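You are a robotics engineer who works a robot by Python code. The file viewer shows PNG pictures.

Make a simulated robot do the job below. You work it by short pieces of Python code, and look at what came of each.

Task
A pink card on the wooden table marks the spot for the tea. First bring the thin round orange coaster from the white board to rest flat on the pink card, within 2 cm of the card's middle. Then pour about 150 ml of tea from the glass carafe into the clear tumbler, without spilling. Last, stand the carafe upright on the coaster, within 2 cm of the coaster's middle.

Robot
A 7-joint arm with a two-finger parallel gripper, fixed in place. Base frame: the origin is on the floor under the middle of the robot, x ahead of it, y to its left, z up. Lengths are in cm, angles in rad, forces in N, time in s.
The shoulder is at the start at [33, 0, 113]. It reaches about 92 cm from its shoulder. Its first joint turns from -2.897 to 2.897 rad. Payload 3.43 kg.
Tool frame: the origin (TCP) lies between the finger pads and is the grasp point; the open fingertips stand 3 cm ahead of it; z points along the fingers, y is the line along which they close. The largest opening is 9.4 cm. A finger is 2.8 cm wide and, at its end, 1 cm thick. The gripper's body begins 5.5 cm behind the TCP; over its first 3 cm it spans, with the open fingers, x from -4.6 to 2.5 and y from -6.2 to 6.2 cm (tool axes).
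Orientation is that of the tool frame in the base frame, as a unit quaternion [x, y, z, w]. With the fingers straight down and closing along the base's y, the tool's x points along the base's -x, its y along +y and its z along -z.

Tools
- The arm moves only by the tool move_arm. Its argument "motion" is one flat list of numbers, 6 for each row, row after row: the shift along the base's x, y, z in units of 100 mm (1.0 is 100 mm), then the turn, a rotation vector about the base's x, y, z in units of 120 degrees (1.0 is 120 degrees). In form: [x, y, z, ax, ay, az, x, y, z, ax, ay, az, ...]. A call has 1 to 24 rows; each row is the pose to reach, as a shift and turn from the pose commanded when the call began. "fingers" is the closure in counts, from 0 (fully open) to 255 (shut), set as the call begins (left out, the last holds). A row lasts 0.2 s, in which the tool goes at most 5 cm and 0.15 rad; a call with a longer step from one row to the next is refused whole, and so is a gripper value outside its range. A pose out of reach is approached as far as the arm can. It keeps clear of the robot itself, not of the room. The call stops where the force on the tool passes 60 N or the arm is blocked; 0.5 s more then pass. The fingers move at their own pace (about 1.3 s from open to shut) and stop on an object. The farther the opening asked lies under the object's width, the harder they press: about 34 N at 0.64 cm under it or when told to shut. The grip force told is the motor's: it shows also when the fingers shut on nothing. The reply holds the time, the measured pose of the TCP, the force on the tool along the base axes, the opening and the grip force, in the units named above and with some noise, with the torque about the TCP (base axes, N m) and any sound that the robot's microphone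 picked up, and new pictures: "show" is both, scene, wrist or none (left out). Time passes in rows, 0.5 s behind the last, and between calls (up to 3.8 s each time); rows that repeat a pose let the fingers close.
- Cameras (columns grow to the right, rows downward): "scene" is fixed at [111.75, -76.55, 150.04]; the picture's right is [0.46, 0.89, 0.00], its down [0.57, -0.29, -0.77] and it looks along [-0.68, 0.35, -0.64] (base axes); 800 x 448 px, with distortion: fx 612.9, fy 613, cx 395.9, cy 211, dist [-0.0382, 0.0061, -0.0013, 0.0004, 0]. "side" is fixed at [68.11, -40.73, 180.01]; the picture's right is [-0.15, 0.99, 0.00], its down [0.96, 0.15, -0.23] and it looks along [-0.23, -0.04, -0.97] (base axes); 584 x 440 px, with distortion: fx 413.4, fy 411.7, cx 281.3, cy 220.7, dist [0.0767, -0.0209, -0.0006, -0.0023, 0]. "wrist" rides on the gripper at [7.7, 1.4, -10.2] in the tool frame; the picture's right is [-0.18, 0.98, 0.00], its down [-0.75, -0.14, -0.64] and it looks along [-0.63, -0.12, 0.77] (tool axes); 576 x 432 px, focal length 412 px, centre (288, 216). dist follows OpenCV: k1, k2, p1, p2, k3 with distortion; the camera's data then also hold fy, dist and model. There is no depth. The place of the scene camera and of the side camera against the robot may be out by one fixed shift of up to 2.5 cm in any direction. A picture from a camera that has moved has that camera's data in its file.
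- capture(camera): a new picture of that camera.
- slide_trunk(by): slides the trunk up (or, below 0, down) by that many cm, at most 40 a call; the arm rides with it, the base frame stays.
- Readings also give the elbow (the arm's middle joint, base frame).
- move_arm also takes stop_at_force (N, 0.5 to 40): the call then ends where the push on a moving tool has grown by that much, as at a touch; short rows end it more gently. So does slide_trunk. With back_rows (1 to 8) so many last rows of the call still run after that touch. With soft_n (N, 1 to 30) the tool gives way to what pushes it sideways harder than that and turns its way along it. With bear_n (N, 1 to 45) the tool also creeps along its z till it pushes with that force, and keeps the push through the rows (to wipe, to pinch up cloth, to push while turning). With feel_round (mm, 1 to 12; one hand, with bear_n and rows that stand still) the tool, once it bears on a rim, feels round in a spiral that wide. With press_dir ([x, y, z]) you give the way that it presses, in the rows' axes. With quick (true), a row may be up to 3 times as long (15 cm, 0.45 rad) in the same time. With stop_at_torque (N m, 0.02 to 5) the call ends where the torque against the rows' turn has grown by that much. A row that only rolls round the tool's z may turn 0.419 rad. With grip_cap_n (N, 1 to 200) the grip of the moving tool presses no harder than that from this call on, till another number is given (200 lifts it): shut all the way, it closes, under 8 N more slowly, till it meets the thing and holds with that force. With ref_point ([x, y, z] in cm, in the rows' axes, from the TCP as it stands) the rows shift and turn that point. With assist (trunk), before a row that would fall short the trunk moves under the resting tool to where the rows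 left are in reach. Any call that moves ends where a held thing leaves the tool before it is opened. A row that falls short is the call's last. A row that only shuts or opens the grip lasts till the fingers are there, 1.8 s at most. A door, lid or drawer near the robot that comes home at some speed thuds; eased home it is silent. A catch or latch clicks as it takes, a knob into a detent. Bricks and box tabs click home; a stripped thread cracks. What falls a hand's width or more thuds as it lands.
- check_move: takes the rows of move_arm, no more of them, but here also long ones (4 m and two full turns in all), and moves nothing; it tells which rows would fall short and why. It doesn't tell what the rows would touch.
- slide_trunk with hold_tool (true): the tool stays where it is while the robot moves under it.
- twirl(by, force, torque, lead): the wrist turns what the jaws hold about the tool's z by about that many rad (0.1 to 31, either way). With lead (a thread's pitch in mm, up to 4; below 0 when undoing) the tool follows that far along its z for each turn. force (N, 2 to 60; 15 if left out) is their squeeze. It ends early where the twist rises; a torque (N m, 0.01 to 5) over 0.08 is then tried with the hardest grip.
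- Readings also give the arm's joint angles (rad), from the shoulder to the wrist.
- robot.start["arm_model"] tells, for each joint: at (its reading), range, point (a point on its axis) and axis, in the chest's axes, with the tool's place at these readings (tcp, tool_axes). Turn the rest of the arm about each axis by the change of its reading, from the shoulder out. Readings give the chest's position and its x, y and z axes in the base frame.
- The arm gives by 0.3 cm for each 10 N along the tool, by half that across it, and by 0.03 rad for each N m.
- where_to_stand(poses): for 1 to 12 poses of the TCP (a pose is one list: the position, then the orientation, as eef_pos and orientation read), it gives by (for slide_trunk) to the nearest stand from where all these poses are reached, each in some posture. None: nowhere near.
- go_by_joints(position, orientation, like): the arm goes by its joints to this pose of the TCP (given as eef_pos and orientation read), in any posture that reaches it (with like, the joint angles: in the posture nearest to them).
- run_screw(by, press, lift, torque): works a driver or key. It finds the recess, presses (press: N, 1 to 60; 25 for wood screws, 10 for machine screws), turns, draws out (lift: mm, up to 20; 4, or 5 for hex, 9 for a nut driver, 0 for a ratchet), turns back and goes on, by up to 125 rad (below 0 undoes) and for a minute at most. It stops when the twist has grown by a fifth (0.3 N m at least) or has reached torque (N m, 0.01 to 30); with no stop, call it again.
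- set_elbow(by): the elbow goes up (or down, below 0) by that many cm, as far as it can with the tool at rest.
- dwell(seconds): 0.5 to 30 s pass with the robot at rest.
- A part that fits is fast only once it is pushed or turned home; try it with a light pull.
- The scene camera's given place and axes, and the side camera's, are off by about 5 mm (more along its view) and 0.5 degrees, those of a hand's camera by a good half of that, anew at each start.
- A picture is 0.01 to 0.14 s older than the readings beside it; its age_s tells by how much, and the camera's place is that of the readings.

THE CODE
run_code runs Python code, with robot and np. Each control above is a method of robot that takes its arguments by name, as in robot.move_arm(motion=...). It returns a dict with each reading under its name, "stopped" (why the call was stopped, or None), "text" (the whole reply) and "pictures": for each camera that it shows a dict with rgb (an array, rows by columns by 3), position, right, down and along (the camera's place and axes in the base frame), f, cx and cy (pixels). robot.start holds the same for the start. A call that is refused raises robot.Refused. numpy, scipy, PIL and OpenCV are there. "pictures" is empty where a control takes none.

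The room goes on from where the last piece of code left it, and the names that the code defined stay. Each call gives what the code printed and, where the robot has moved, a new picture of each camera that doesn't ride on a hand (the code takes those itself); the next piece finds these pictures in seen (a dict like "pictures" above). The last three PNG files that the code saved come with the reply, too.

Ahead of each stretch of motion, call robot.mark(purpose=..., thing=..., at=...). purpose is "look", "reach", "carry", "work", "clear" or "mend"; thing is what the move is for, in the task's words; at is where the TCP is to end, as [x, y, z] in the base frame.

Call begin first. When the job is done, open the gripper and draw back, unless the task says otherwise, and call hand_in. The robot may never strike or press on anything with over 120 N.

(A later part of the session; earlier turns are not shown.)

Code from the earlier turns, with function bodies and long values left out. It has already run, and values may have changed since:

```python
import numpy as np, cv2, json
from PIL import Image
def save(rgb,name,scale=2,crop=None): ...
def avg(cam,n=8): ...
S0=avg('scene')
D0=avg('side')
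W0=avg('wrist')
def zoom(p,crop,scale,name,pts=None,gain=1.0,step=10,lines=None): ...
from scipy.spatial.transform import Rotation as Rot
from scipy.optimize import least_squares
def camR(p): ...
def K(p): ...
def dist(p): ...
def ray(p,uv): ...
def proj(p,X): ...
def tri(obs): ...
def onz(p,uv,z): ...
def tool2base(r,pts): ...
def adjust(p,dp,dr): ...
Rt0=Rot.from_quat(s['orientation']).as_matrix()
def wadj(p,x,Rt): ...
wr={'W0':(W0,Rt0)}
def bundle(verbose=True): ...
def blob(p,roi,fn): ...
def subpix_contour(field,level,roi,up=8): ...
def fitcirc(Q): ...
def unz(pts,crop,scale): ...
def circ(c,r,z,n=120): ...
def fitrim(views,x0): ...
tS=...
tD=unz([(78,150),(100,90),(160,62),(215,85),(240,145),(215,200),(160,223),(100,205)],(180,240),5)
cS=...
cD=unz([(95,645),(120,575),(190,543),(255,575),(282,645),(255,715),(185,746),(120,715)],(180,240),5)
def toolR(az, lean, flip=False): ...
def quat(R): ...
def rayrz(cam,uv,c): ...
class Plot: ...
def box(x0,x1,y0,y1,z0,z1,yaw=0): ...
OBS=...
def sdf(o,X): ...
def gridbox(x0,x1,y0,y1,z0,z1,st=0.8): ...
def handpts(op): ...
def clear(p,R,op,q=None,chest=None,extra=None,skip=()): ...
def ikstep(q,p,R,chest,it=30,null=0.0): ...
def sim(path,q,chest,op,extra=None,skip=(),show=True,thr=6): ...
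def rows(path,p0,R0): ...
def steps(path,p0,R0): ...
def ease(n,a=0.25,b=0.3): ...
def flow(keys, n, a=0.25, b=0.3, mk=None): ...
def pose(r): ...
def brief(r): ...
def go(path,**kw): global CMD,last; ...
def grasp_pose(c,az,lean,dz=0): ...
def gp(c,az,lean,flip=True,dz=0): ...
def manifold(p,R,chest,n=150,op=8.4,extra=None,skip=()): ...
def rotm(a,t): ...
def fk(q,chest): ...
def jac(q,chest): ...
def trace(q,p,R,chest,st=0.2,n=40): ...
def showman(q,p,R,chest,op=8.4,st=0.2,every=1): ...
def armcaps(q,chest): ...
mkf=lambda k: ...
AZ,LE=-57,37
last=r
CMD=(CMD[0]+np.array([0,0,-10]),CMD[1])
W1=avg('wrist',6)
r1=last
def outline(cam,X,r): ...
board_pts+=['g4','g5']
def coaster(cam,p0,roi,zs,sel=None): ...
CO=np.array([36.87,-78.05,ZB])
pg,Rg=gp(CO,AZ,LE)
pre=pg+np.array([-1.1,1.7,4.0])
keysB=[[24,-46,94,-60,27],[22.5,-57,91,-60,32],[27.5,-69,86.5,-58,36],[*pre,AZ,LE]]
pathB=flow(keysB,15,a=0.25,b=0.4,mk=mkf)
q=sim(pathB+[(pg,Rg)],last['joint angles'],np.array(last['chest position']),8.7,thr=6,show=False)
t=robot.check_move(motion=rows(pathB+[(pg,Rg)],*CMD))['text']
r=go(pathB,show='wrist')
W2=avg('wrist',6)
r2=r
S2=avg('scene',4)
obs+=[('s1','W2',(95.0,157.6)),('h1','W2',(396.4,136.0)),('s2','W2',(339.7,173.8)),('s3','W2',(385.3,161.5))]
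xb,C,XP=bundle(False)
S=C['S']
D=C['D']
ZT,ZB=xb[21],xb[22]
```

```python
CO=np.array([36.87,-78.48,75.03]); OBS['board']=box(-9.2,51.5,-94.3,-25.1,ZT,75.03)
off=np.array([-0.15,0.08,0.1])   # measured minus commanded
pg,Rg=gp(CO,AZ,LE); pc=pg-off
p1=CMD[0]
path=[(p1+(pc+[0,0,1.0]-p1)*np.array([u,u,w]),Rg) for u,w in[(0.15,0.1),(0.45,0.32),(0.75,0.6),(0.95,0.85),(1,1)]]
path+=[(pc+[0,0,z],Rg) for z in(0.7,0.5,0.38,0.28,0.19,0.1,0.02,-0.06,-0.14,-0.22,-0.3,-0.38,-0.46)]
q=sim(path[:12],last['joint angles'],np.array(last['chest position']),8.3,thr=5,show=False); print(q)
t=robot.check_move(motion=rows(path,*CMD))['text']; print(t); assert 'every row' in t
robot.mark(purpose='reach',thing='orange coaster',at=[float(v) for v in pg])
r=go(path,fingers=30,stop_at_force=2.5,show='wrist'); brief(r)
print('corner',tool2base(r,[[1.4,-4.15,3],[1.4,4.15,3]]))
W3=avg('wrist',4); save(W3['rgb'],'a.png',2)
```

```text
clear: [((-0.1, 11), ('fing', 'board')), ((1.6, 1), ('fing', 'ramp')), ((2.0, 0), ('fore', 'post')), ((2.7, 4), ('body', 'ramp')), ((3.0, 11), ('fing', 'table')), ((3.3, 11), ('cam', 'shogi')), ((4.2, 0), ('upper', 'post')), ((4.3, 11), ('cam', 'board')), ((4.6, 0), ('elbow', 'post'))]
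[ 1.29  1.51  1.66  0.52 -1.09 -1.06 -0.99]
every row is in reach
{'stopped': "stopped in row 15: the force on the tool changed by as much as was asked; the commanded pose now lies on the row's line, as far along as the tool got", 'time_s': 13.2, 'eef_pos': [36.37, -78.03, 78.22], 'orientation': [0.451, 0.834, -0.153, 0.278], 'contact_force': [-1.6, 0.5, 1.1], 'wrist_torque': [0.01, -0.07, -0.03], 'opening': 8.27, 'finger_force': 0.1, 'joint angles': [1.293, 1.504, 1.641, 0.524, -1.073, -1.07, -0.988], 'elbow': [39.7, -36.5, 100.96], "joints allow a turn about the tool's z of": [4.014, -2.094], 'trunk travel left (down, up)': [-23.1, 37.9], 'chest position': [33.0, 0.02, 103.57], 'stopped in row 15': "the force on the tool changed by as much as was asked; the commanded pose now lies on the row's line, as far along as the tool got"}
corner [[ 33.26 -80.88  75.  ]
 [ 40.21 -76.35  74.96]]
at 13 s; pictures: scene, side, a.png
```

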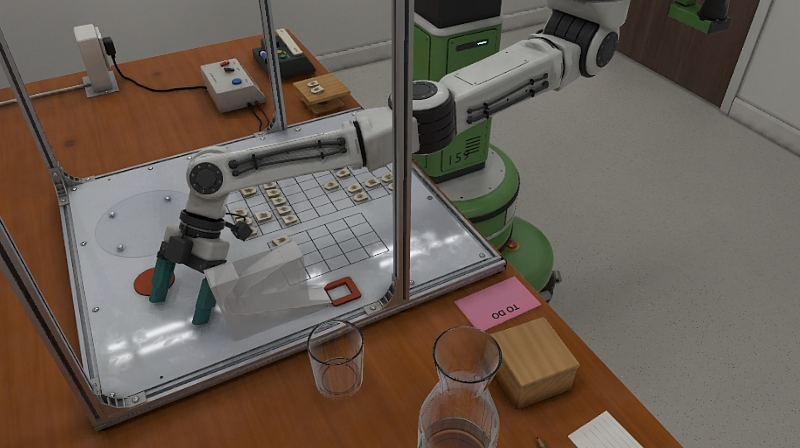

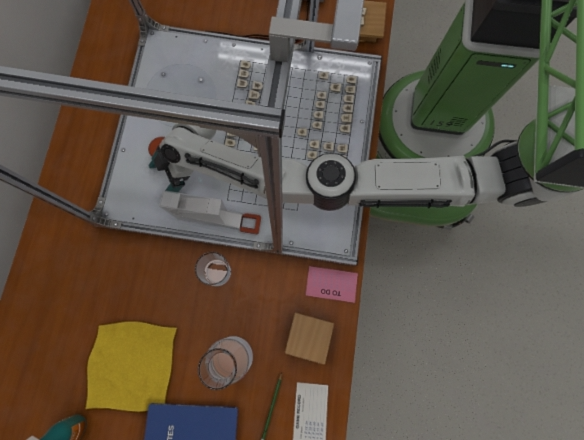

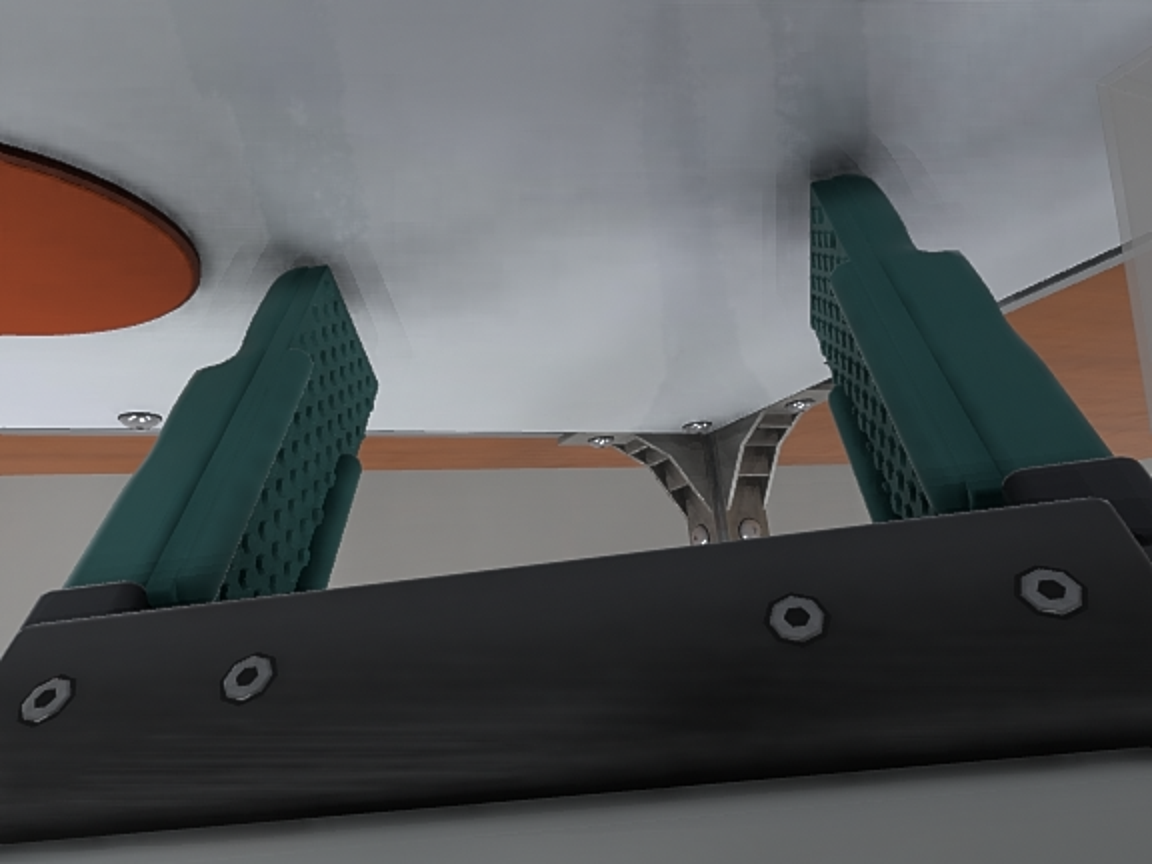

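```python
r3=last; S3=avg('scene',4); D3=avg('side',4)
print(r3['text'])
def wcam(p,r=None):
    # wrist picture with the fitted mount error
    Rt=camR(p).T@(camR(W0)@Rt0)
    return wadj(p,xb[15:21],Rt)
c=coaster(wcam(W3),W3,(0,60,110,175),[75.03,75.2,75.3],lambda c:(c[:,1]>135)&(c[:,0]>3))
zoom(S3,(110,220,240,340),8,'a.png',gain=1.4,lines=[proj(S,circ([28.9,-83],3.39,75.2))])
zoom(D3,(120,110,230,210),9,'b.png',gain=1.4,lines=[proj(D,circ([28.9,-83],3.39,75.2))])
d=np.abs(S3['rgb']-S0['rgb']).max(2); Image.fromarray(np.clip(d*4,0,255).astype(np.uint8)).resize((1600,896)).save('c.png')
```

```text
time_s: 13.2
eef_pos: [36.37, -78.03, 78.22]
orientation: [0.451, 0.834, -0.153, 0.278]
contact_force: [-1.6, 0.5, 1.1]
wrist_torque: [0.01, -0.07, -0.03]
opening: 8.27
finger_force: 0.1
joint angles: [1.293, 1.504, 1.641, 0.524, -1.073, -1.07, -0.988]
elbow: [39.7, -36.5, 100.96]
joints allow a turn about the tool's z of: [4.014, -2.094]
trunk travel left (down, up): [-23.1, 37.9]
chest position: [33.0, 0.02, 103.57]
chest axes: [[1.0, 0.0, -0.0001], [0.0, 1.0, 0.0001], [0.0001, -0.0001, 1.0]]
stopped in row 15: the force on the tool changed by as much as was asked; the commanded pose now lies on the row's line, as far along as the tool got
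75.03 (array([ 27.87, -82.26]), np.float64(3.6483162597985532), np.float64(0.011408853699412084))
75.2 (array([ 27.96, -81.89]), np.float64(3.559153585759823), np.float64(0.011130028117659176))
75.3 (array([ 28.  , -81.67]), np.float64(3.5067049539745287), np.float64(0.010966013069566688))
at 13 s; pictures: a.png, b.png, c.png
```

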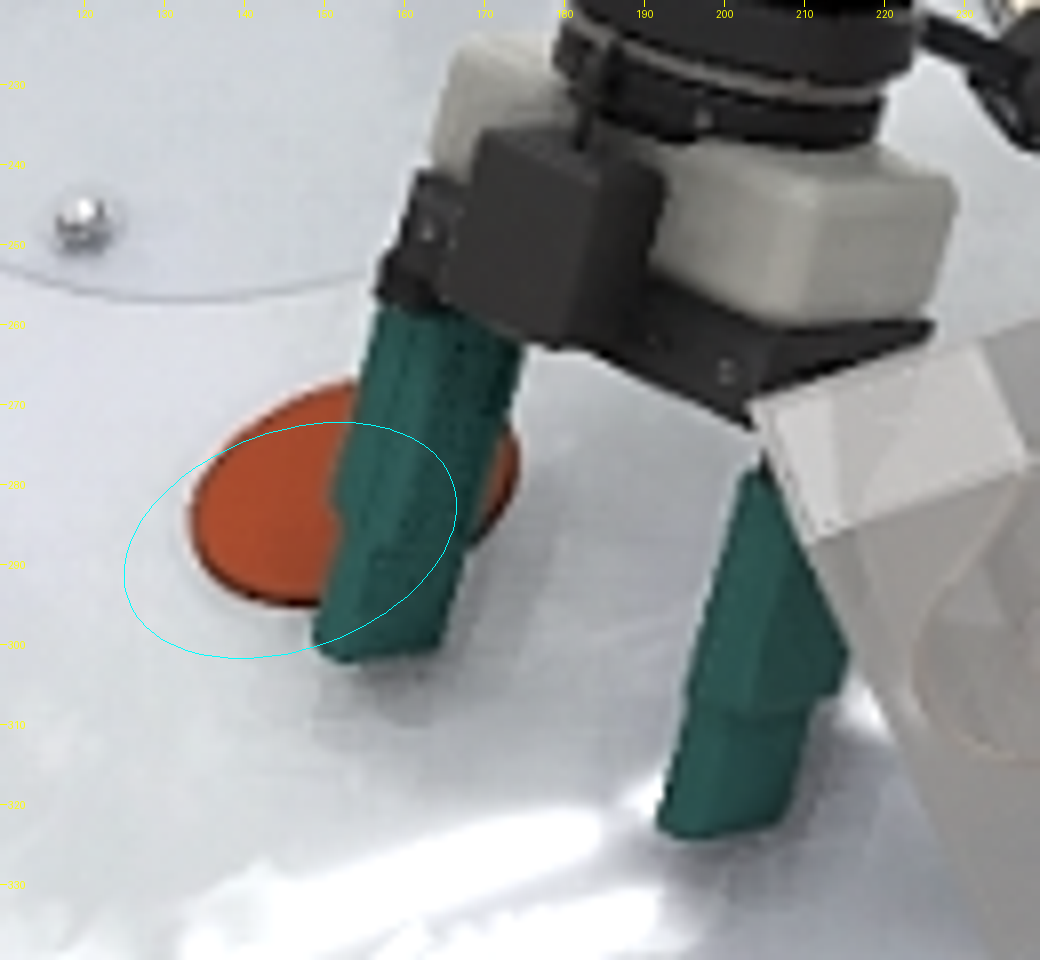

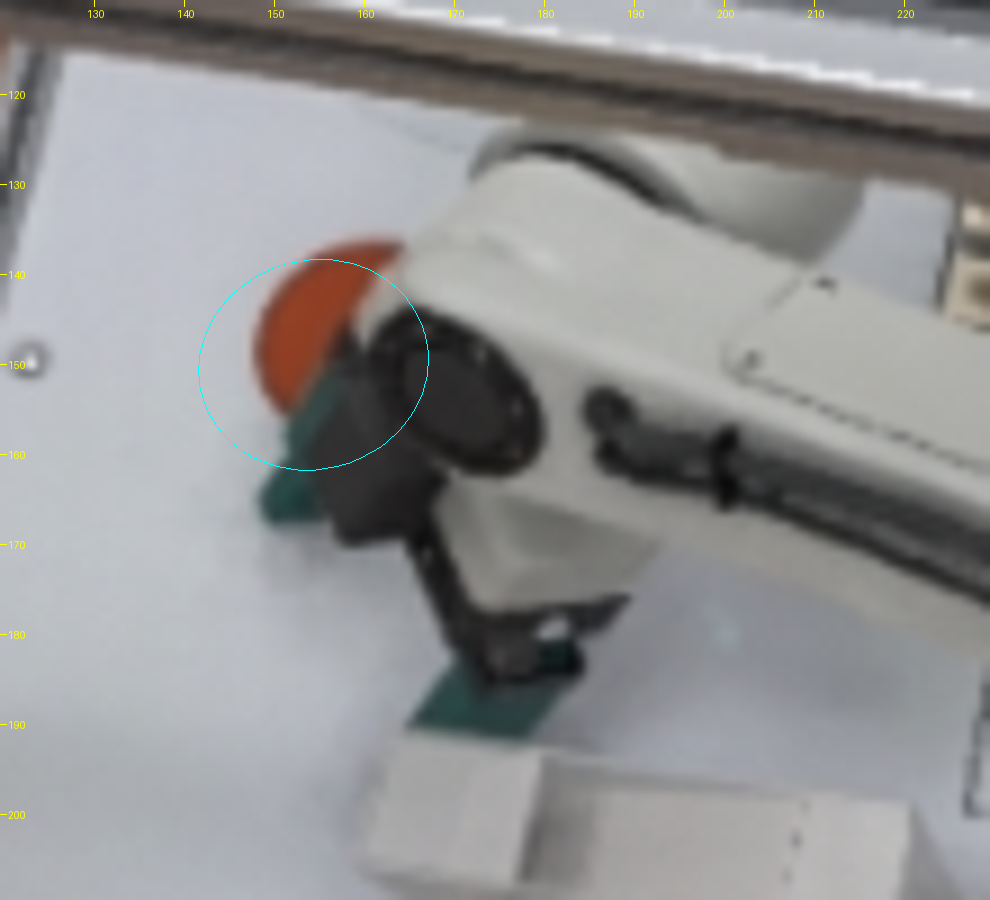

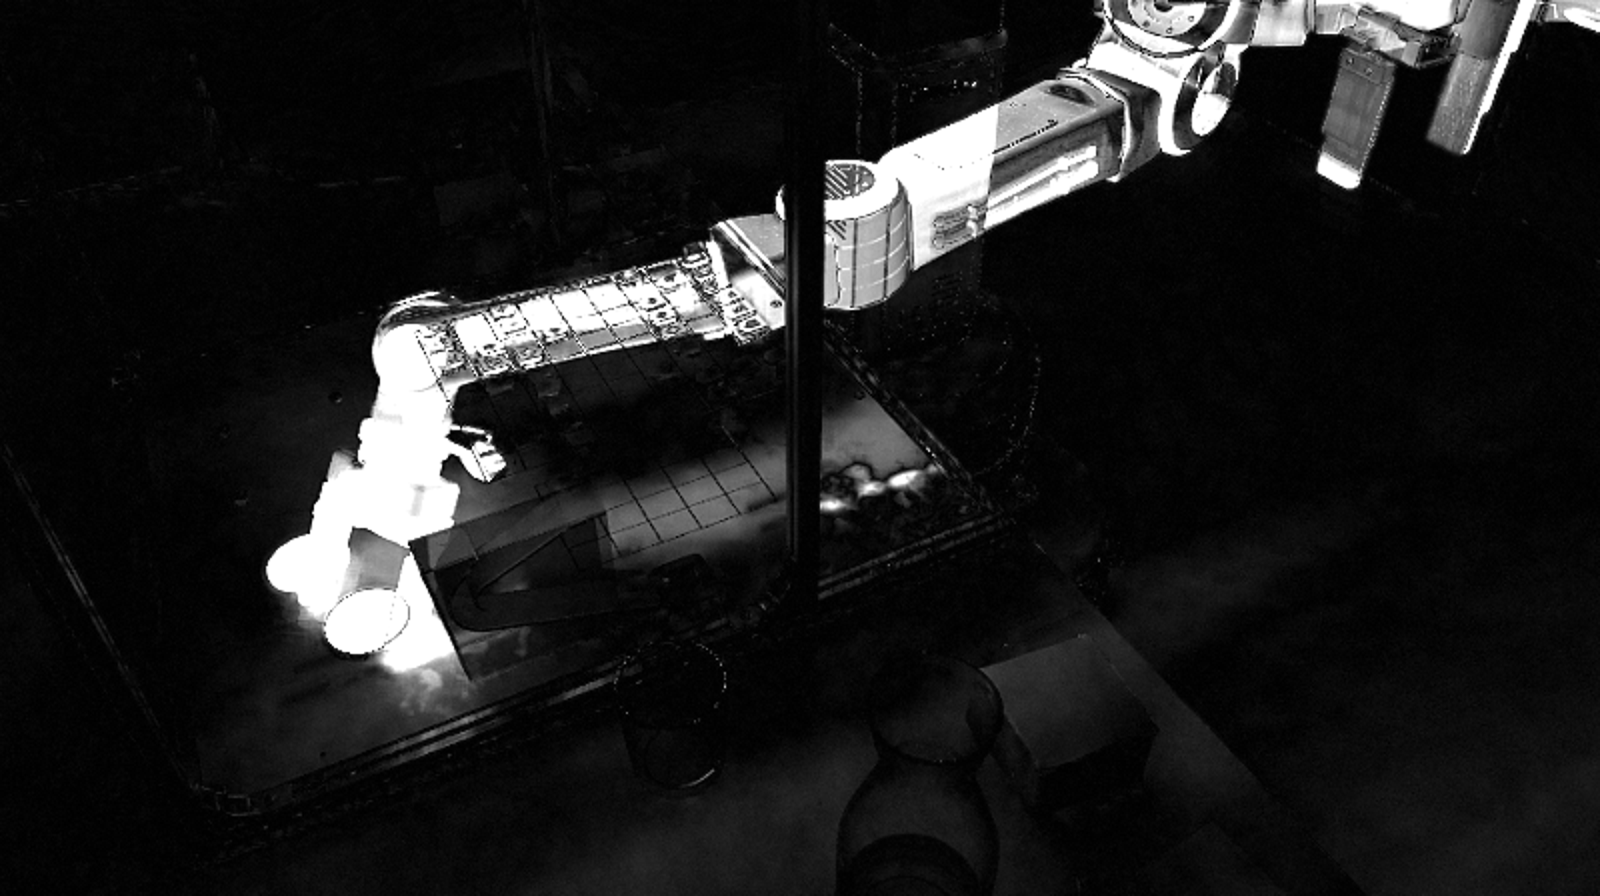

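```python
eS=unz([(345,381),(290,394),(225,440),(190,510),(215,575),(290,606),(475,545),(512,495),(519,455),(505,422)],(110,220),8)
print(fitcirc(np.array([onz(S,uv,75.18) for uv in eS])))
eD=unz([(400,241),(345,244),(290,280),(254,350),(275,405)],(120,110),9)
print(fitcirc(np.array([onz(D,uv,75.18) for uv in eD])))
def fixr(Q,r=3.4,x0=(28,-81)): return least_squares(lambda c:np.linalg.norm(Q[:,:2]-c,axis=1)-r,x0).x
print(fixr(np.array([onz(S,uv,75.18) for uv in eS])),fixr(np.array([onz(D,uv,75.18) for uv in eD])))
for z in(75.1,75.2,75.3): print(z,fixr(np.array([onz(wcam(W3),uv,z) for uv in c])))
CO2=np.array([28.1,-81.5,75.0]); chn=np.array(last['chest position'])
for az,le in[(-70,38),(-70,40),(-80,37),(-80,39),(-80,41),(-90,37),(-90,39),(-90,41)]:
    p,R=gp(CO2,az,le)
    for dz in(0,-6):
        q,e=ikstep(last['joint angles'],p,R,chn+[0,0,dz],it=200); cl=clear(p,R,8.3,q,chn+[0,0,dz])
        print(az,le,dz,q,'e %.2f'%e,{k[0][:3]+'/'+k[1]:round(float(v),1) for k,v in cl.items() if v<4 and k[0]!='fing'})
```

```text
(array([ 27.96, -81.52]), np.float64(3.4403757811534463), np.float64(0.07458270936674913))
(array([ 28.03, -81.39]), np.float64(3.437628021133245), np.float64(0.06163680571152723))
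[ 27.96 -81.52] [ 28.01 -81.43]
75.1 [ 28.07 -82.28]
75.2 [ 28.08 -82.02]
75.3 [ 28.08 -81.76]
-70 38 0 [ 1.55  1.47  1.52  0.15 -1.14 -0.9  -0.62] e 0.00 {'cam/shogi': 3.4}
-70 38 -6 [ 1.48  1.56  1.54  0.31 -1.14 -1.02 -0.68] e 0.00 {'cam/shogi': 3.4}
-70 40 0 [ 1.48  1.47  1.58  0.31 -1.09 -0.91 -0.75] e 0.00 {'cam/board': 3.5, 'cam/shogi': 2.9}
-70 40 -6 [ 1.44  1.56  1.58  0.41 -1.11 -1.01 -0.76] e 0.00 {'cam/board': 3.5, 'cam/shogi': 2.9}
-80 37 0 [ 1.44  1.46  1.5   0.31 -1.2  -0.89 -0.46] e 0.00 {'cam/shogi': 3.6}
-80 37 -6 [ 1.4   1.54  1.51  0.4  -1.21 -0.98 -0.49] e 0.00 {'cam/shogi': 3.6}
-80 39 0 [ 1.4   1.46  1.54  0.41 -1.16 -0.87 -0.55] e 0.00 {'cam/board': 3.8, 'cam/shogi': 3.1}
-80 39 -6 [ 1.36  1.54  1.54  0.49 -1.19 -0.96 -0.56] e 0.00 {'cam/board': 3.8, 'cam/shogi': 3.1}
-80 41 0 [ 1.36  1.46  1.58  0.49 -1.13 -0.85 -0.63] e 0.00 {'cam/board': 3.3, 'cam/shogi': 2.6}
-80 41 -6 [ 1.33  1.55  1.57  0.56 -1.16 -0.94 -0.63] e 0.00 {'cam/board': 3.3, 'cam/shogi': 2.6}
-90 37 0 [ 1.37  1.43  1.46  0.37 -1.28 -0.85 -0.24] e 0.00 {'cam/shogi': 3.8}
-90 37 -6 [ 1.34  1.52  1.47  0.45 -1.29 -0.94 -0.27] e 0.00 {'cam/shogi': 3.8}
-90 39 0 [ 1.33  1.43  1.5   0.47 -1.25 -0.82 -0.31] e 0.00 {'cam/board': 3.8, 'cam/shogi': 3.3}
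-90 39 -6 [ 1.3   1.52  1.49  0.53 -1.27 -0.91 -0.34] e 0.00 {'cam/board': 3.8, 'cam/shogi': 3.3}
-90 41 0 [ 1.3   1.44  1.53  0.54 -1.22 -0.79 -0.38] e 0.00 {'cam/board': 3.3, 'cam/shogi': 2.8}
-90 41 -6 [ 1.27  1.52  1.52  0.6  -1.24 -0.88 -0.4 ] e 0.00 {'cam/board': 3.3, 'cam/shogi': 2.8, 'for/post': 3.4}
at 13 s; pictures: none, as the robot has not moved
```

```python
CMD=(np.array([pc[0],pc[1],78.2]),Rg)
CO=np.array([28.05,-81.55,75.0]); AZ2,LE2=-85,39
off=np.array([-0.1,0.0,0.1])
mkc=lambda k:gp(k[:3],k[3],k[4])
c0=CMD[0]+Rg@np.array([1.4,0,3]); c1=CO-off
keys=[[*c0,AZ,LE],[c0[0]-0.5,c0[1]+0.2,c0[2]+1.7,AZ-1.5,LE+0.2],[33,-79.4,77.5,-70,38.5],[c1[0]+0.3,c1[1]+0.1,c1[2]+2.0,AZ2+1,LE2],[c1[0],c1[1],c1[2]+1.0,AZ2,LE2]]
path=flow(keys,12,mk=mkc); print(steps(path,*CMD).max(0))
pg,Rg2=gp(CO,AZ2,LE2); pc=pg-off
q=sim(path+[(pc,Rg2)],last['joint angles'],chn,8.3,thr=5,show=False); print(q)
t=robot.check_move(motion=rows(path+[(pc+[0,0,-0.4],Rg2)],*CMD))['text']; print(t); assert 'every row' in t
robot.mark(purpose='mend',thing='orange coaster',at=[float(v) for v in pg])
r=go(path,fingers=25); brief(r); Rg=Rg2
print('cmd',CMD[0],'meas',pose(r)[0],np.degrees(Rot.from_matrix(pose(r)[1]@CMD[1].T).as_rotvec()))
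W4=avg('wrist',6); r4=r; save(W4['rgb'],'a.png',2)
```

```text
[1.24 0.06]
clear: [((-0.1, 12), ('fing', 'board')), ((1.7, 0), ('fing', 'ramp')), ((2.7, 0), ('body', 'ramp')), ((2.8, 2), ('fore', 'post')), ((2.9, 12), ('fing', 'table')), ((3.1, 12), ('cam', 'shogi')), ((3.7, 12), ('cam', 'board')), ((4.3, 2), ('upper', 'post'))]
[ 1.36  1.45  1.52  0.44 -1.21 -0.84 -0.44]
every row is in reach
{'stopped': None, 'time_s': 15.9, 'eef_pos': [27.88, -80.8, 79.16], 'orientation': [0.635, 0.697, -0.224, 0.246], 'contact_force': [-0.1, 0.0, -0.9], 'wrist_torque': [-0.01, -0.02, 0.01], 'opening': 8.48, 'finger_force': 0.0, 'joint angles': [1.36, 1.452, 1.48, 0.457, -1.162, -0.873, -0.445], 'elbow': [37.1, -36.68, 99.71], "joints allow a turn about the tool's z of": [3.491, -2.443], 'trunk travel left (down, up)': [-23.1, 37.9], 'chest position': [33.0, 0.01, 103.57]}
cmd [ 28.08 -80.75  79.11] meas [ 27.88 -80.8   79.16] [0.13 0.   0.33]
at 16 s; pictures: scene, side, a.png
```

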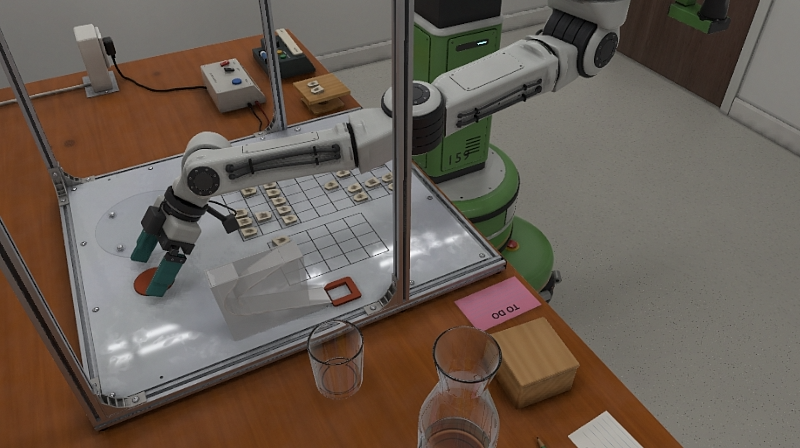

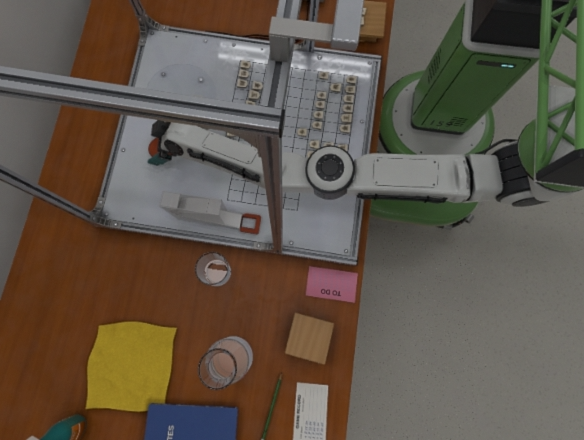

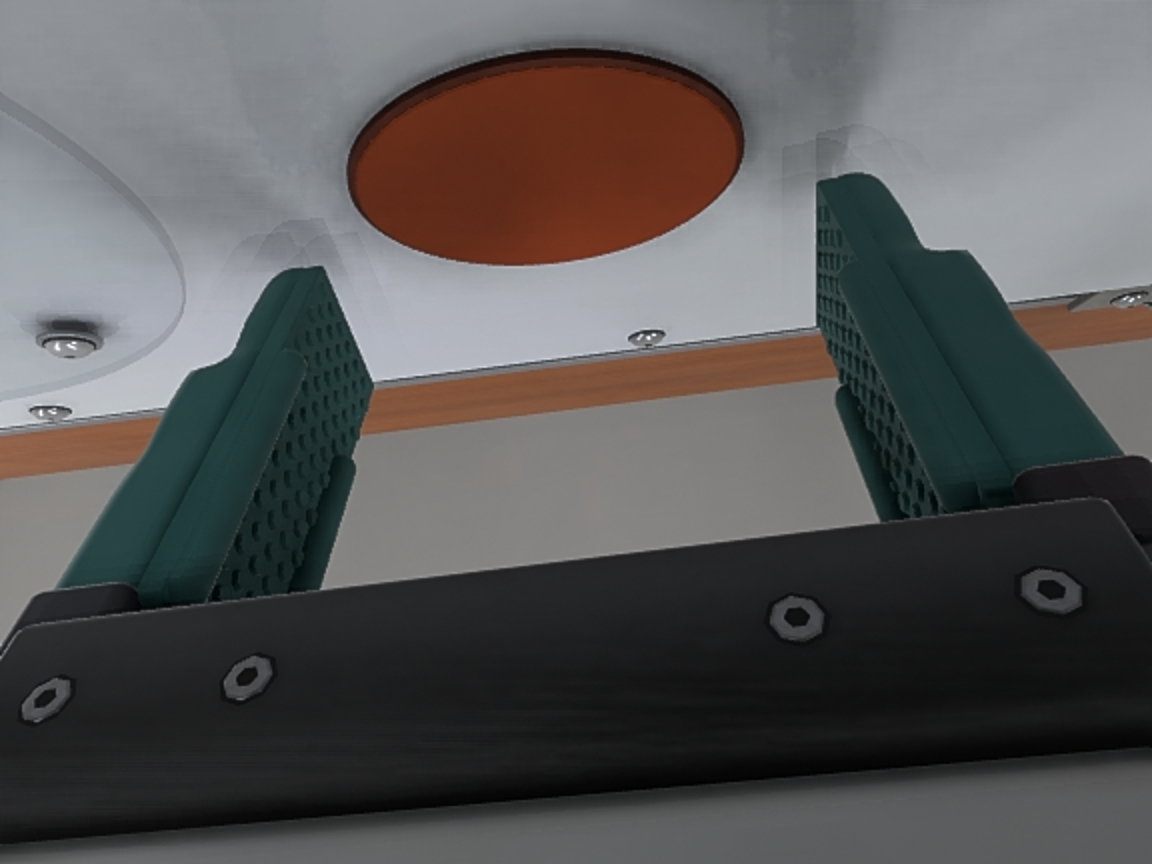

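```python
Wc=wcam(W4)
c=coaster(Wc,W4,(160,10,390,145),[75.1,75.2,75.3,75.4],lambda c:(c[:,1]>90))
c=coaster(Wc,W4,(160,10,390,145),[74.9,75.0,75.1],lambda c:(c[:,1]<60))
tp=tool2base(r4,[[1.4,-4.24,3],[1.4,4.24,3],[-1.4,-4.24,3],[-1.4,4.24,3]]); print(tp,tp[:2].mean(0),proj(Wc,tp))
zoom(W4,(120,0,460,200),4,'a.png',gain=1.6,pts=proj(Wc,np.vstack([tp,tp[:2]*[1,1,0]+[0,0,75.0]])),step=20)
```

```text
75.1 (array([ 27.96, -81.79]), np.float64(3.4269435477457515), np.float64(0.010796001488237637))
75.2 (array([ 27.96, -81.6 ]), np.float64(3.379488496144557), np.float64(0.010646502437385031))
75.3 (array([ 27.97, -81.41]), np.float64(3.332033444542189), np.float64(0.010497003386533294))
75.4 (array([ 27.97, -81.23]), np.float64(3.28457839294275), np.float64(0.010347504335679051))
74.9 (array([ 28.04, -81.85]), np.float64(3.4877401631930316), np.float64(0.03525144240953685))
75.0 (array([ 28.05, -81.67]), np.float64(3.44074477218061), np.float64(0.03477644850451824))
75.1 (array([ 28.05, -81.49]), np.float64(3.3937493811691577), np.float64(0.03430145459950414))
[[ 23.73 -81.98  75.95]
 [ 32.18 -81.2   75.95]
 [ 23.93 -84.15  77.7 ]
 [ 32.38 -83.37  77.7 ]] [ 27.95 -81.59  75.95] [[159.62 131.65]
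 [400.4   90.26]
 [186.16 193.26]
 [401.13 160.64]]
at 16 s; pictures: a.png
```

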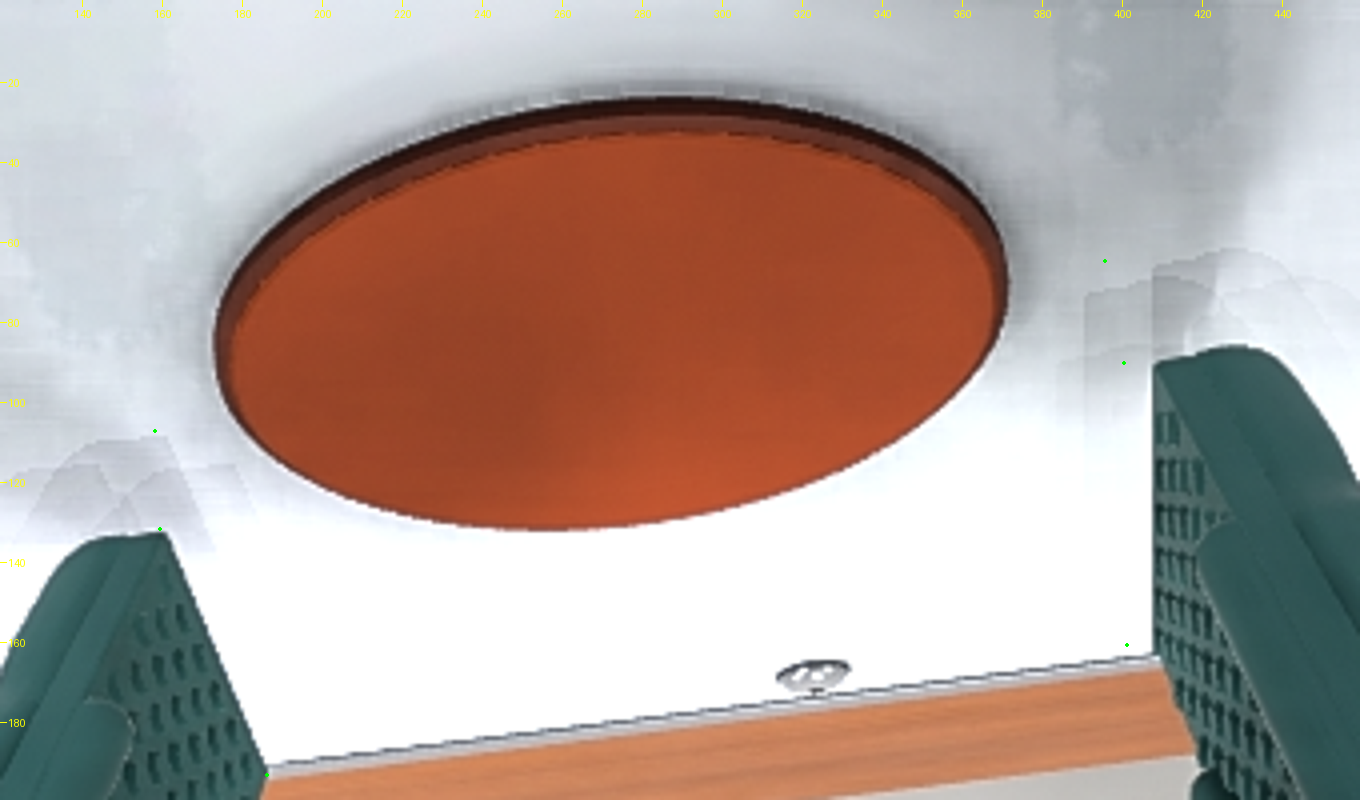

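```python
pc=np.array([CMD[0][0]-0.03,CMD[0][1]+0.12,CMD[0][2]-0.97])
path=[(pc+[0,0,z],Rg) for z in(0.72,0.48,0.3,0.18,0.09,0.01,-0.07,-0.15,-0.23,-0.31,-0.39,-0.47)]
robot.mark(purpose='reach',thing='orange coaster',at=[float(v) for v in pc])
r=go(path,stop_at_force=2.5); brief(r)
print('corner',tool2base(r,[[1.4,-4.24,3],[1.4,4.24,3]]))
W5=avg('wrist',4); r5=r; save(W5['rgb'],'a.png',2)
```

```text
{'stopped': "stopped in row 8: the force on the tool changed by as much as was asked; the commanded pose now lies on the row's line, as far along as the tool got", 'time_s': 18.1, 'eef_pos': [27.76, -80.55, 78.29], 'orientation': [0.635, 0.697, -0.225, 0.247], 'contact_force': [-0.3, -0.8, 1.1], 'wrist_torque': [-0.06, 0.08, -0.01], 'opening': 8.49, 'finger_force': 0.6, 'joint angles': [1.354, 1.44, 1.484, 0.473, -1.147, -0.864, -0.464], 'elbow': [37.56, -36.74, 99.02], "joints allow a turn about the tool's z of": [3.491, -2.618], 'trunk travel left (down, up)': [-23.1, 37.9], 'chest position': [33.0, 0.01, 103.57], 'stopped in row 8': "the force on the tool changed by as much as was asked; the commanded pose now lies on the row's line, as far along as the tool got"}
corner [[ 23.61 -81.74  75.08]
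 [ 32.06 -80.95  75.08]]
at 18 s; pictures: scene, side, a.png
```

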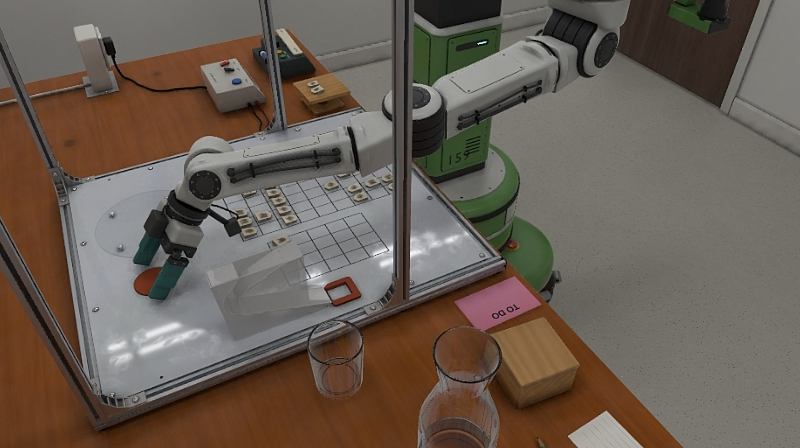

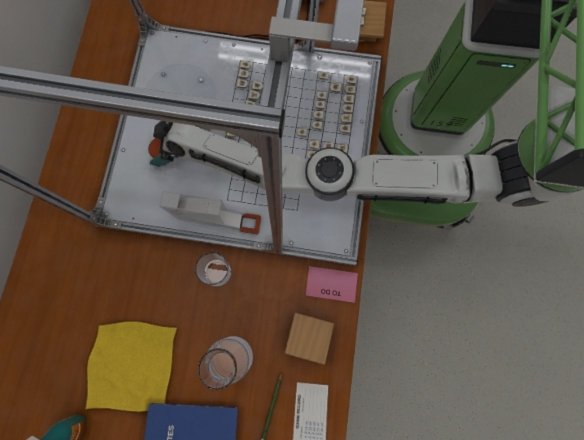

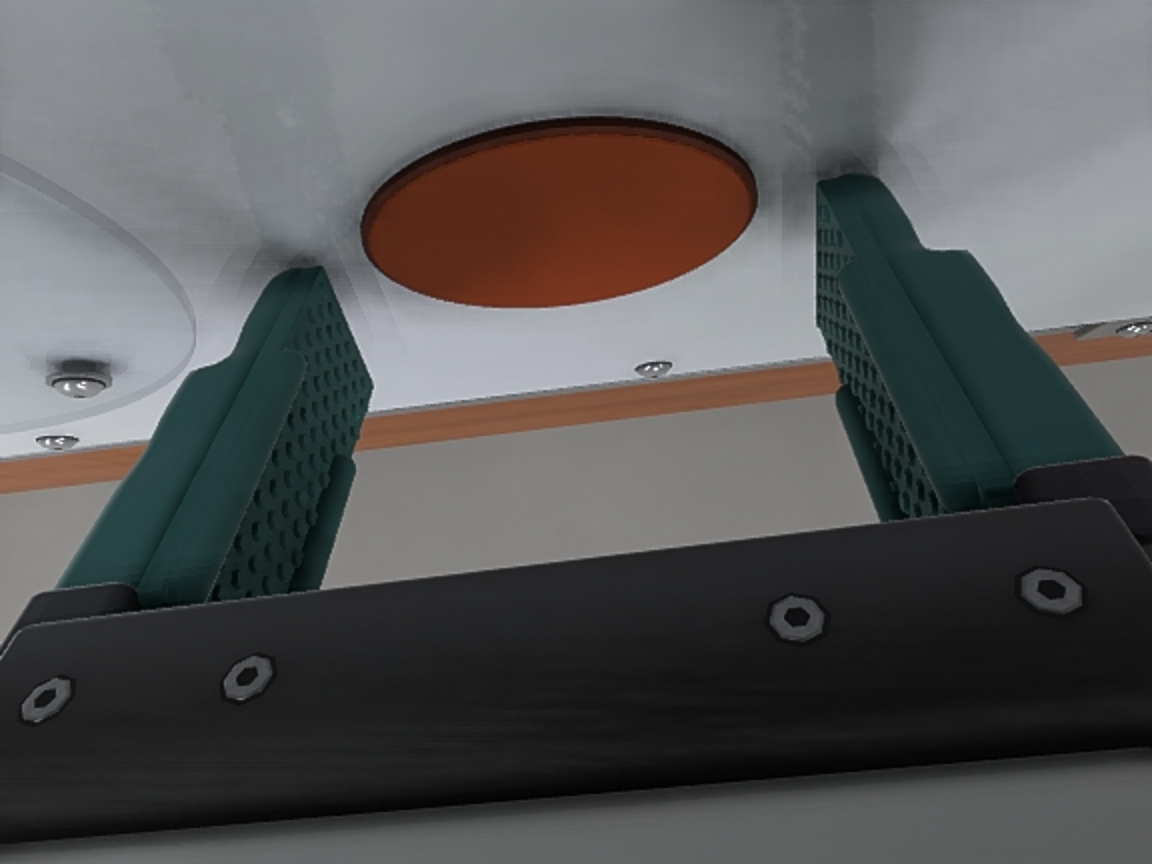

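```python
CMD=(np.array([pc[0],pc[1],78.22]),Rg)
r=go([CMD],fingers=110,grip_cap_n=10); brief(r)
W6=avg('wrist',4); r6=r; save(W6['rgb'],'a.png',2)
```

```text
{'stopped': None, 'time_s': 20.6, 'eef_pos': [27.8, -80.48, 78.2], 'orientation': [0.637, 0.695, -0.226, 0.246], 'contact_force': [-0.5, 1.5, 0.8], 'mean force': [-0.24, -0.01, 1.39], 'wrist_torque': [0.02, -0.02, 0.04], 'opening': 5.54, 'finger_force': 0.0, 'joint angles': [1.346, 1.438, 1.484, 0.487, -1.145, -0.864, -0.463], 'elbow': [37.64, -36.71, 99.02], "joints allow a turn about the tool's z of": [3.491, -2.618], 'trunk travel left (down, up)': [-23.1, 37.9], 'chest position': [33.0, 0.02, 103.57]}
at 21 s; pictures: scene, side, a.png
```

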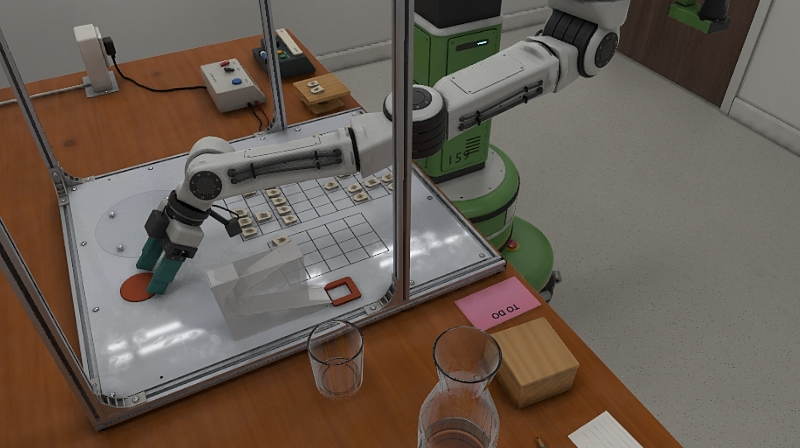

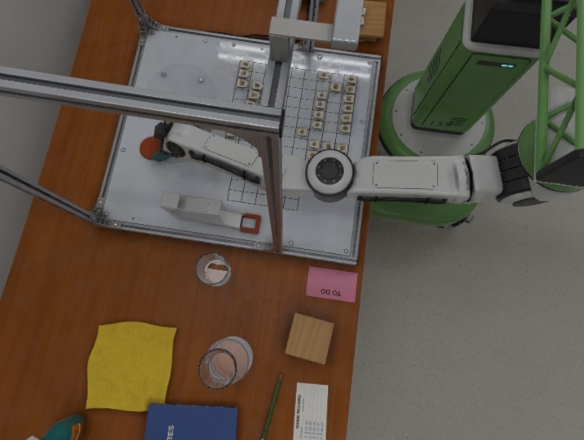

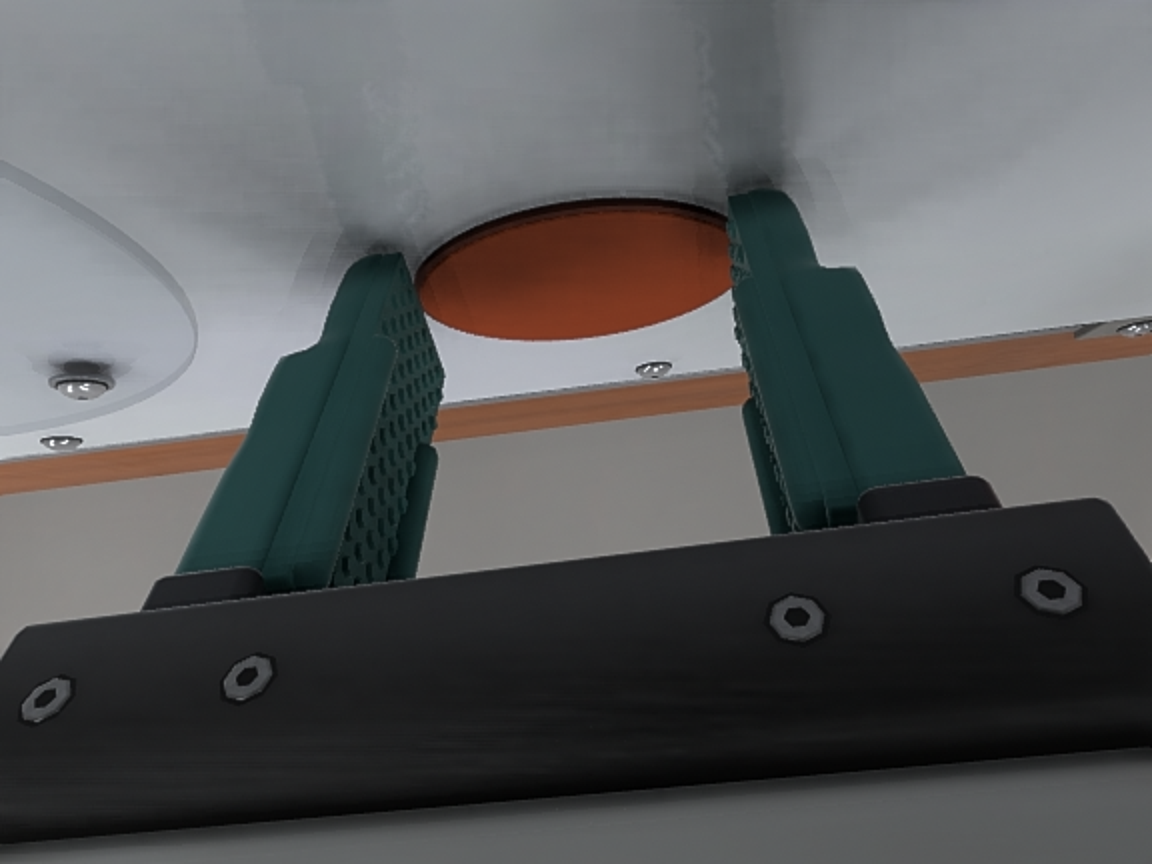

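```python
S6=avg('scene',4); D6=avg('side',4); Wc=wcam(W6)
c=coaster(Wc,W6,(205,90,364,180),[75.1,75.2,75.3],lambda c:(c[:,1]>150)&(c[:,0]>220)&(c[:,0]<355))
c=coaster(S,S6,(112,265,160,308),[75.15],lambda c:(c[:,0]<143)&((c[:,1]>290)|(c[:,0]<133)))
print(fixr(np.array([onz(S,uv,75.15) for uv in c])))
c=coaster(D,D6,(132,130,160,165),[75.15],lambda c:(c[:,0]<149))
print(fixr(np.array([onz(D,uv,75.15) for uv in c])))
# shogi pieces near the free lane
for nm,uv in[('kyo',(805/4.5,428/4.5)),('kyo2',(917/4.5,449/4.5)),('gin',(455/4.5,375/4.5)),('kaku',(1140/4.5,342/4.5)),('kaku2',(1274/4.5,342/4.5))]: print(nm,onz(C['W1'],uv,75.7))
OBS['shogi']=box(-4,25.2,-64.7,-31,75,76); OBS['kaku']=box(27.8,31,-61,-57.8,75,76)
chn=np.array(last['chest position'])
for xy in[(33,-67),(31,-68),(29,-68),(29,-69),(28,-68.5),(27,-69),(26,-69)]:
    R=toolR(-90,0,True); p=np.array([*xy,78.0]); q=np.array(last['joint angles'])
    for u in np.linspace(0,1,8):
        pp,RR=gp(np.array([28,-83,75])*(1-u)+u*np.array([xy[0],xy[1]+1.4,75]),-90,42*(1-u)); q,e=ikstep(q,pp,RR,chn,it=100)
    cl=clear(p,R,8.3,q,chn); print(xy,q,'e %.2f'%e,{k[0][:3]+'/'+k[1]:round(float(v),1) for k,v in cl.items() if v<5 and k[1] not in('board','table')})
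zoom(W6,(180,70,420,200),5.5,'a.png',gain=1.8)
```

```text
75.1 (array([ 28.29, -84.06]), np.float64(3.3631251727618063), np.float64(0.019272518668420564))
75.2 (array([ 28.29, -83.81]), np.float64(3.309154883255123), np.float64(0.018963239840346455))
75.3 (array([ 28.29, -83.55]), np.float64(3.2551845937478534), np.float64(0.018653961012275674))
75.15 (array([ 28.37, -83.76]), np.float64(3.480113969287962), np.float64(0.01788352010472049))
[ 28.38 -83.86]
75.15 (array([ 28.37, -83.76]), np.float64(3.4218139325925425), np.float64(0.0211307068255908))
[ 28.38 -83.79]
kyo [ 22.59 -64.68  75.7 ]
kyo2 [ 24.72 -64.74  75.7 ]
gin [ 16.49 -64.84  75.7 ]
kaku [ 28.08 -60.76  75.7 ]
kaku2 [ 30.46 -60.1   75.7 ]
(33, -67) [ 1.19  1.46  1.45  0.62 -1.41 -1.55 -0.23] e 0.00 {'fin/ramp': 4.1, 'fin/shogi': 2.3, 'fin/kaku': 4.6, 'bod/ramp': 4.8, 'upp/post': 4.5, 'elb/post': 4.2, 'for/post': -0.3}
(31, -68) [ 1.27  1.46  1.43  0.51 -1.4  -1.54 -0.2 ] e 0.00 {'fin/shogi': 2.0, 'upp/post': 4.6, 'for/post': 2.3}
(29, -68) [ 1.31  1.46  1.43  0.5  -1.4  -1.54 -0.23] e 0.00 {'fin/shogi': 1.9, 'upp/post': 5.0, 'for/post': 3.8}
(29, -69) [ 1.37  1.47  1.41  0.36 -1.39 -1.53 -0.15] e 0.00 {'fin/shogi': 2.9}
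(28, -68.5) [ 1.35  1.47  1.42  0.43 -1.39 -1.54 -0.2 ] e 0.00 {'fin/shogi': 2.4}
(27, -69) [ 1.41  1.47  1.41  0.33 -1.38 -1.53 -0.17] e 0.00 {'fin/shogi': 2.9}
(26, -69) [ 1.43  1.47  1.4   0.32 -1.38 -1.53 -0.17] e 0.00 {'fin/shogi': 2.9}
at 21 s; pictures: a.png
```

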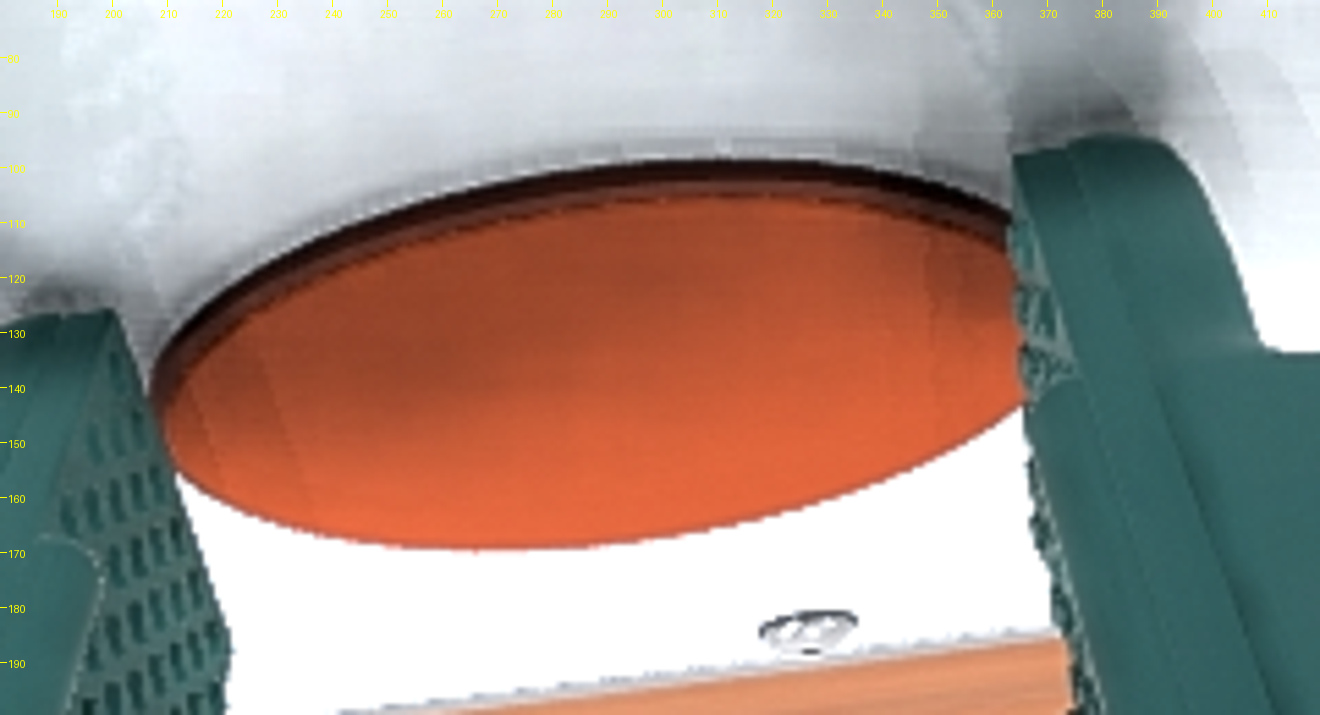

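```python
CO=np.array([28.35,-83.85,75.03]); off=np.array([-0.2,0.05,0.05])
c0=CMD[0]+CMD[1]@np.array([1.4,0,3]); print(c0)
LE3=43
cp=np.array([28.35,-82.75,75.03])-off
lift=[gp(c0+[0,0.05,0.35],AZ2,LE2+0.2),gp(c0+[0,0.05,0.8],AZ2,LE2+0.7),gp(c0+[0,0,1.0],AZ2,LE2+1.2)]
over=[gp((c0+(cp-c0)*u)*[1,1,0]+[0,0,75.0+z],AZ2-3*u,LE2+1.2+(LE3-LE2-1.2)*u) for u,z in[(0.1,1.05),(0.3,1.1),(0.55,1.1),(0.8,1.05),(0.95,0.95),(1,0.8)]]
down=[gp([cp[0],cp[1],75.0+z],AZ2-3,LE3) for z in(0.62,0.48,0.38,0.3,0.22,0.14,0.06,-0.02,-0.1,-0.18)]
q=sim(lift+over+down[:5],last['joint angles'],chn,3,thr=5,show=False); print(q)
t=robot.check_move(motion=rows(lift+over+down,*CMD))['text']; print(t); assert 'every row' in t
robot.mark(purpose='mend',thing='orange coaster',at=[float(v) for v in down[4][0]])
r=go(lift)
r=go(over+down,fingers=190,stop_at_force=3); brief(r)
print('corner',tool2base(r,[[1.4,0,3]]))
W7=avg('wrist',4); r7=r; save(W7['rgb'],'a.png',2)
```

```text
[ 28.12 -81.43  75.01]
clear: [((0.2, 13), ('fing', 'board')), ((3.0, 13), ('cam', 'board')), ((3.2, 13), ('fing', 'table')), ((3.8, 0), ('cam', 'shogi')), ((4.9, 6), ('fore', 'post'))]
[ 1.34  1.42  1.46  0.46 -1.15 -0.77 -0.38]
every row is in reach
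{'stopped': "stopped in row 16: the force on the tool changed by as much as was asked; the commanded pose now lies on the row's line, as far along as the tool got", 'time_s': 25.5, 'eef_pos': [28.26, -81.77, 78.36], 'orientation': [0.645, 0.67, -0.256, 0.263], 'contact_force': [1.2, 0.7, 1.0], 'wrist_torque': [-0.02, -0.01, -0.02], 'opening': 2.51, 'finger_force': 0.1, 'joint angles': [1.34, 1.417, 1.445, 0.461, -1.136, -0.773, -0.384], 'elbow': [37.45, -36.56, 98.35], "joints allow a turn about the tool's z of": [3.316, -2.618], 'trunk travel left (down, up)': [-23.1, 37.9], 'chest position': [33.0, 0.02, 103.56], 'stopped in row 16': "the force on the tool changed by as much as was asked; the commanded pose now lies on the row's line, as far along as the tool got"}
corner [[ 28.29 -82.8   75.21]]
at 26 s; pictures: scene, side, a.png
```

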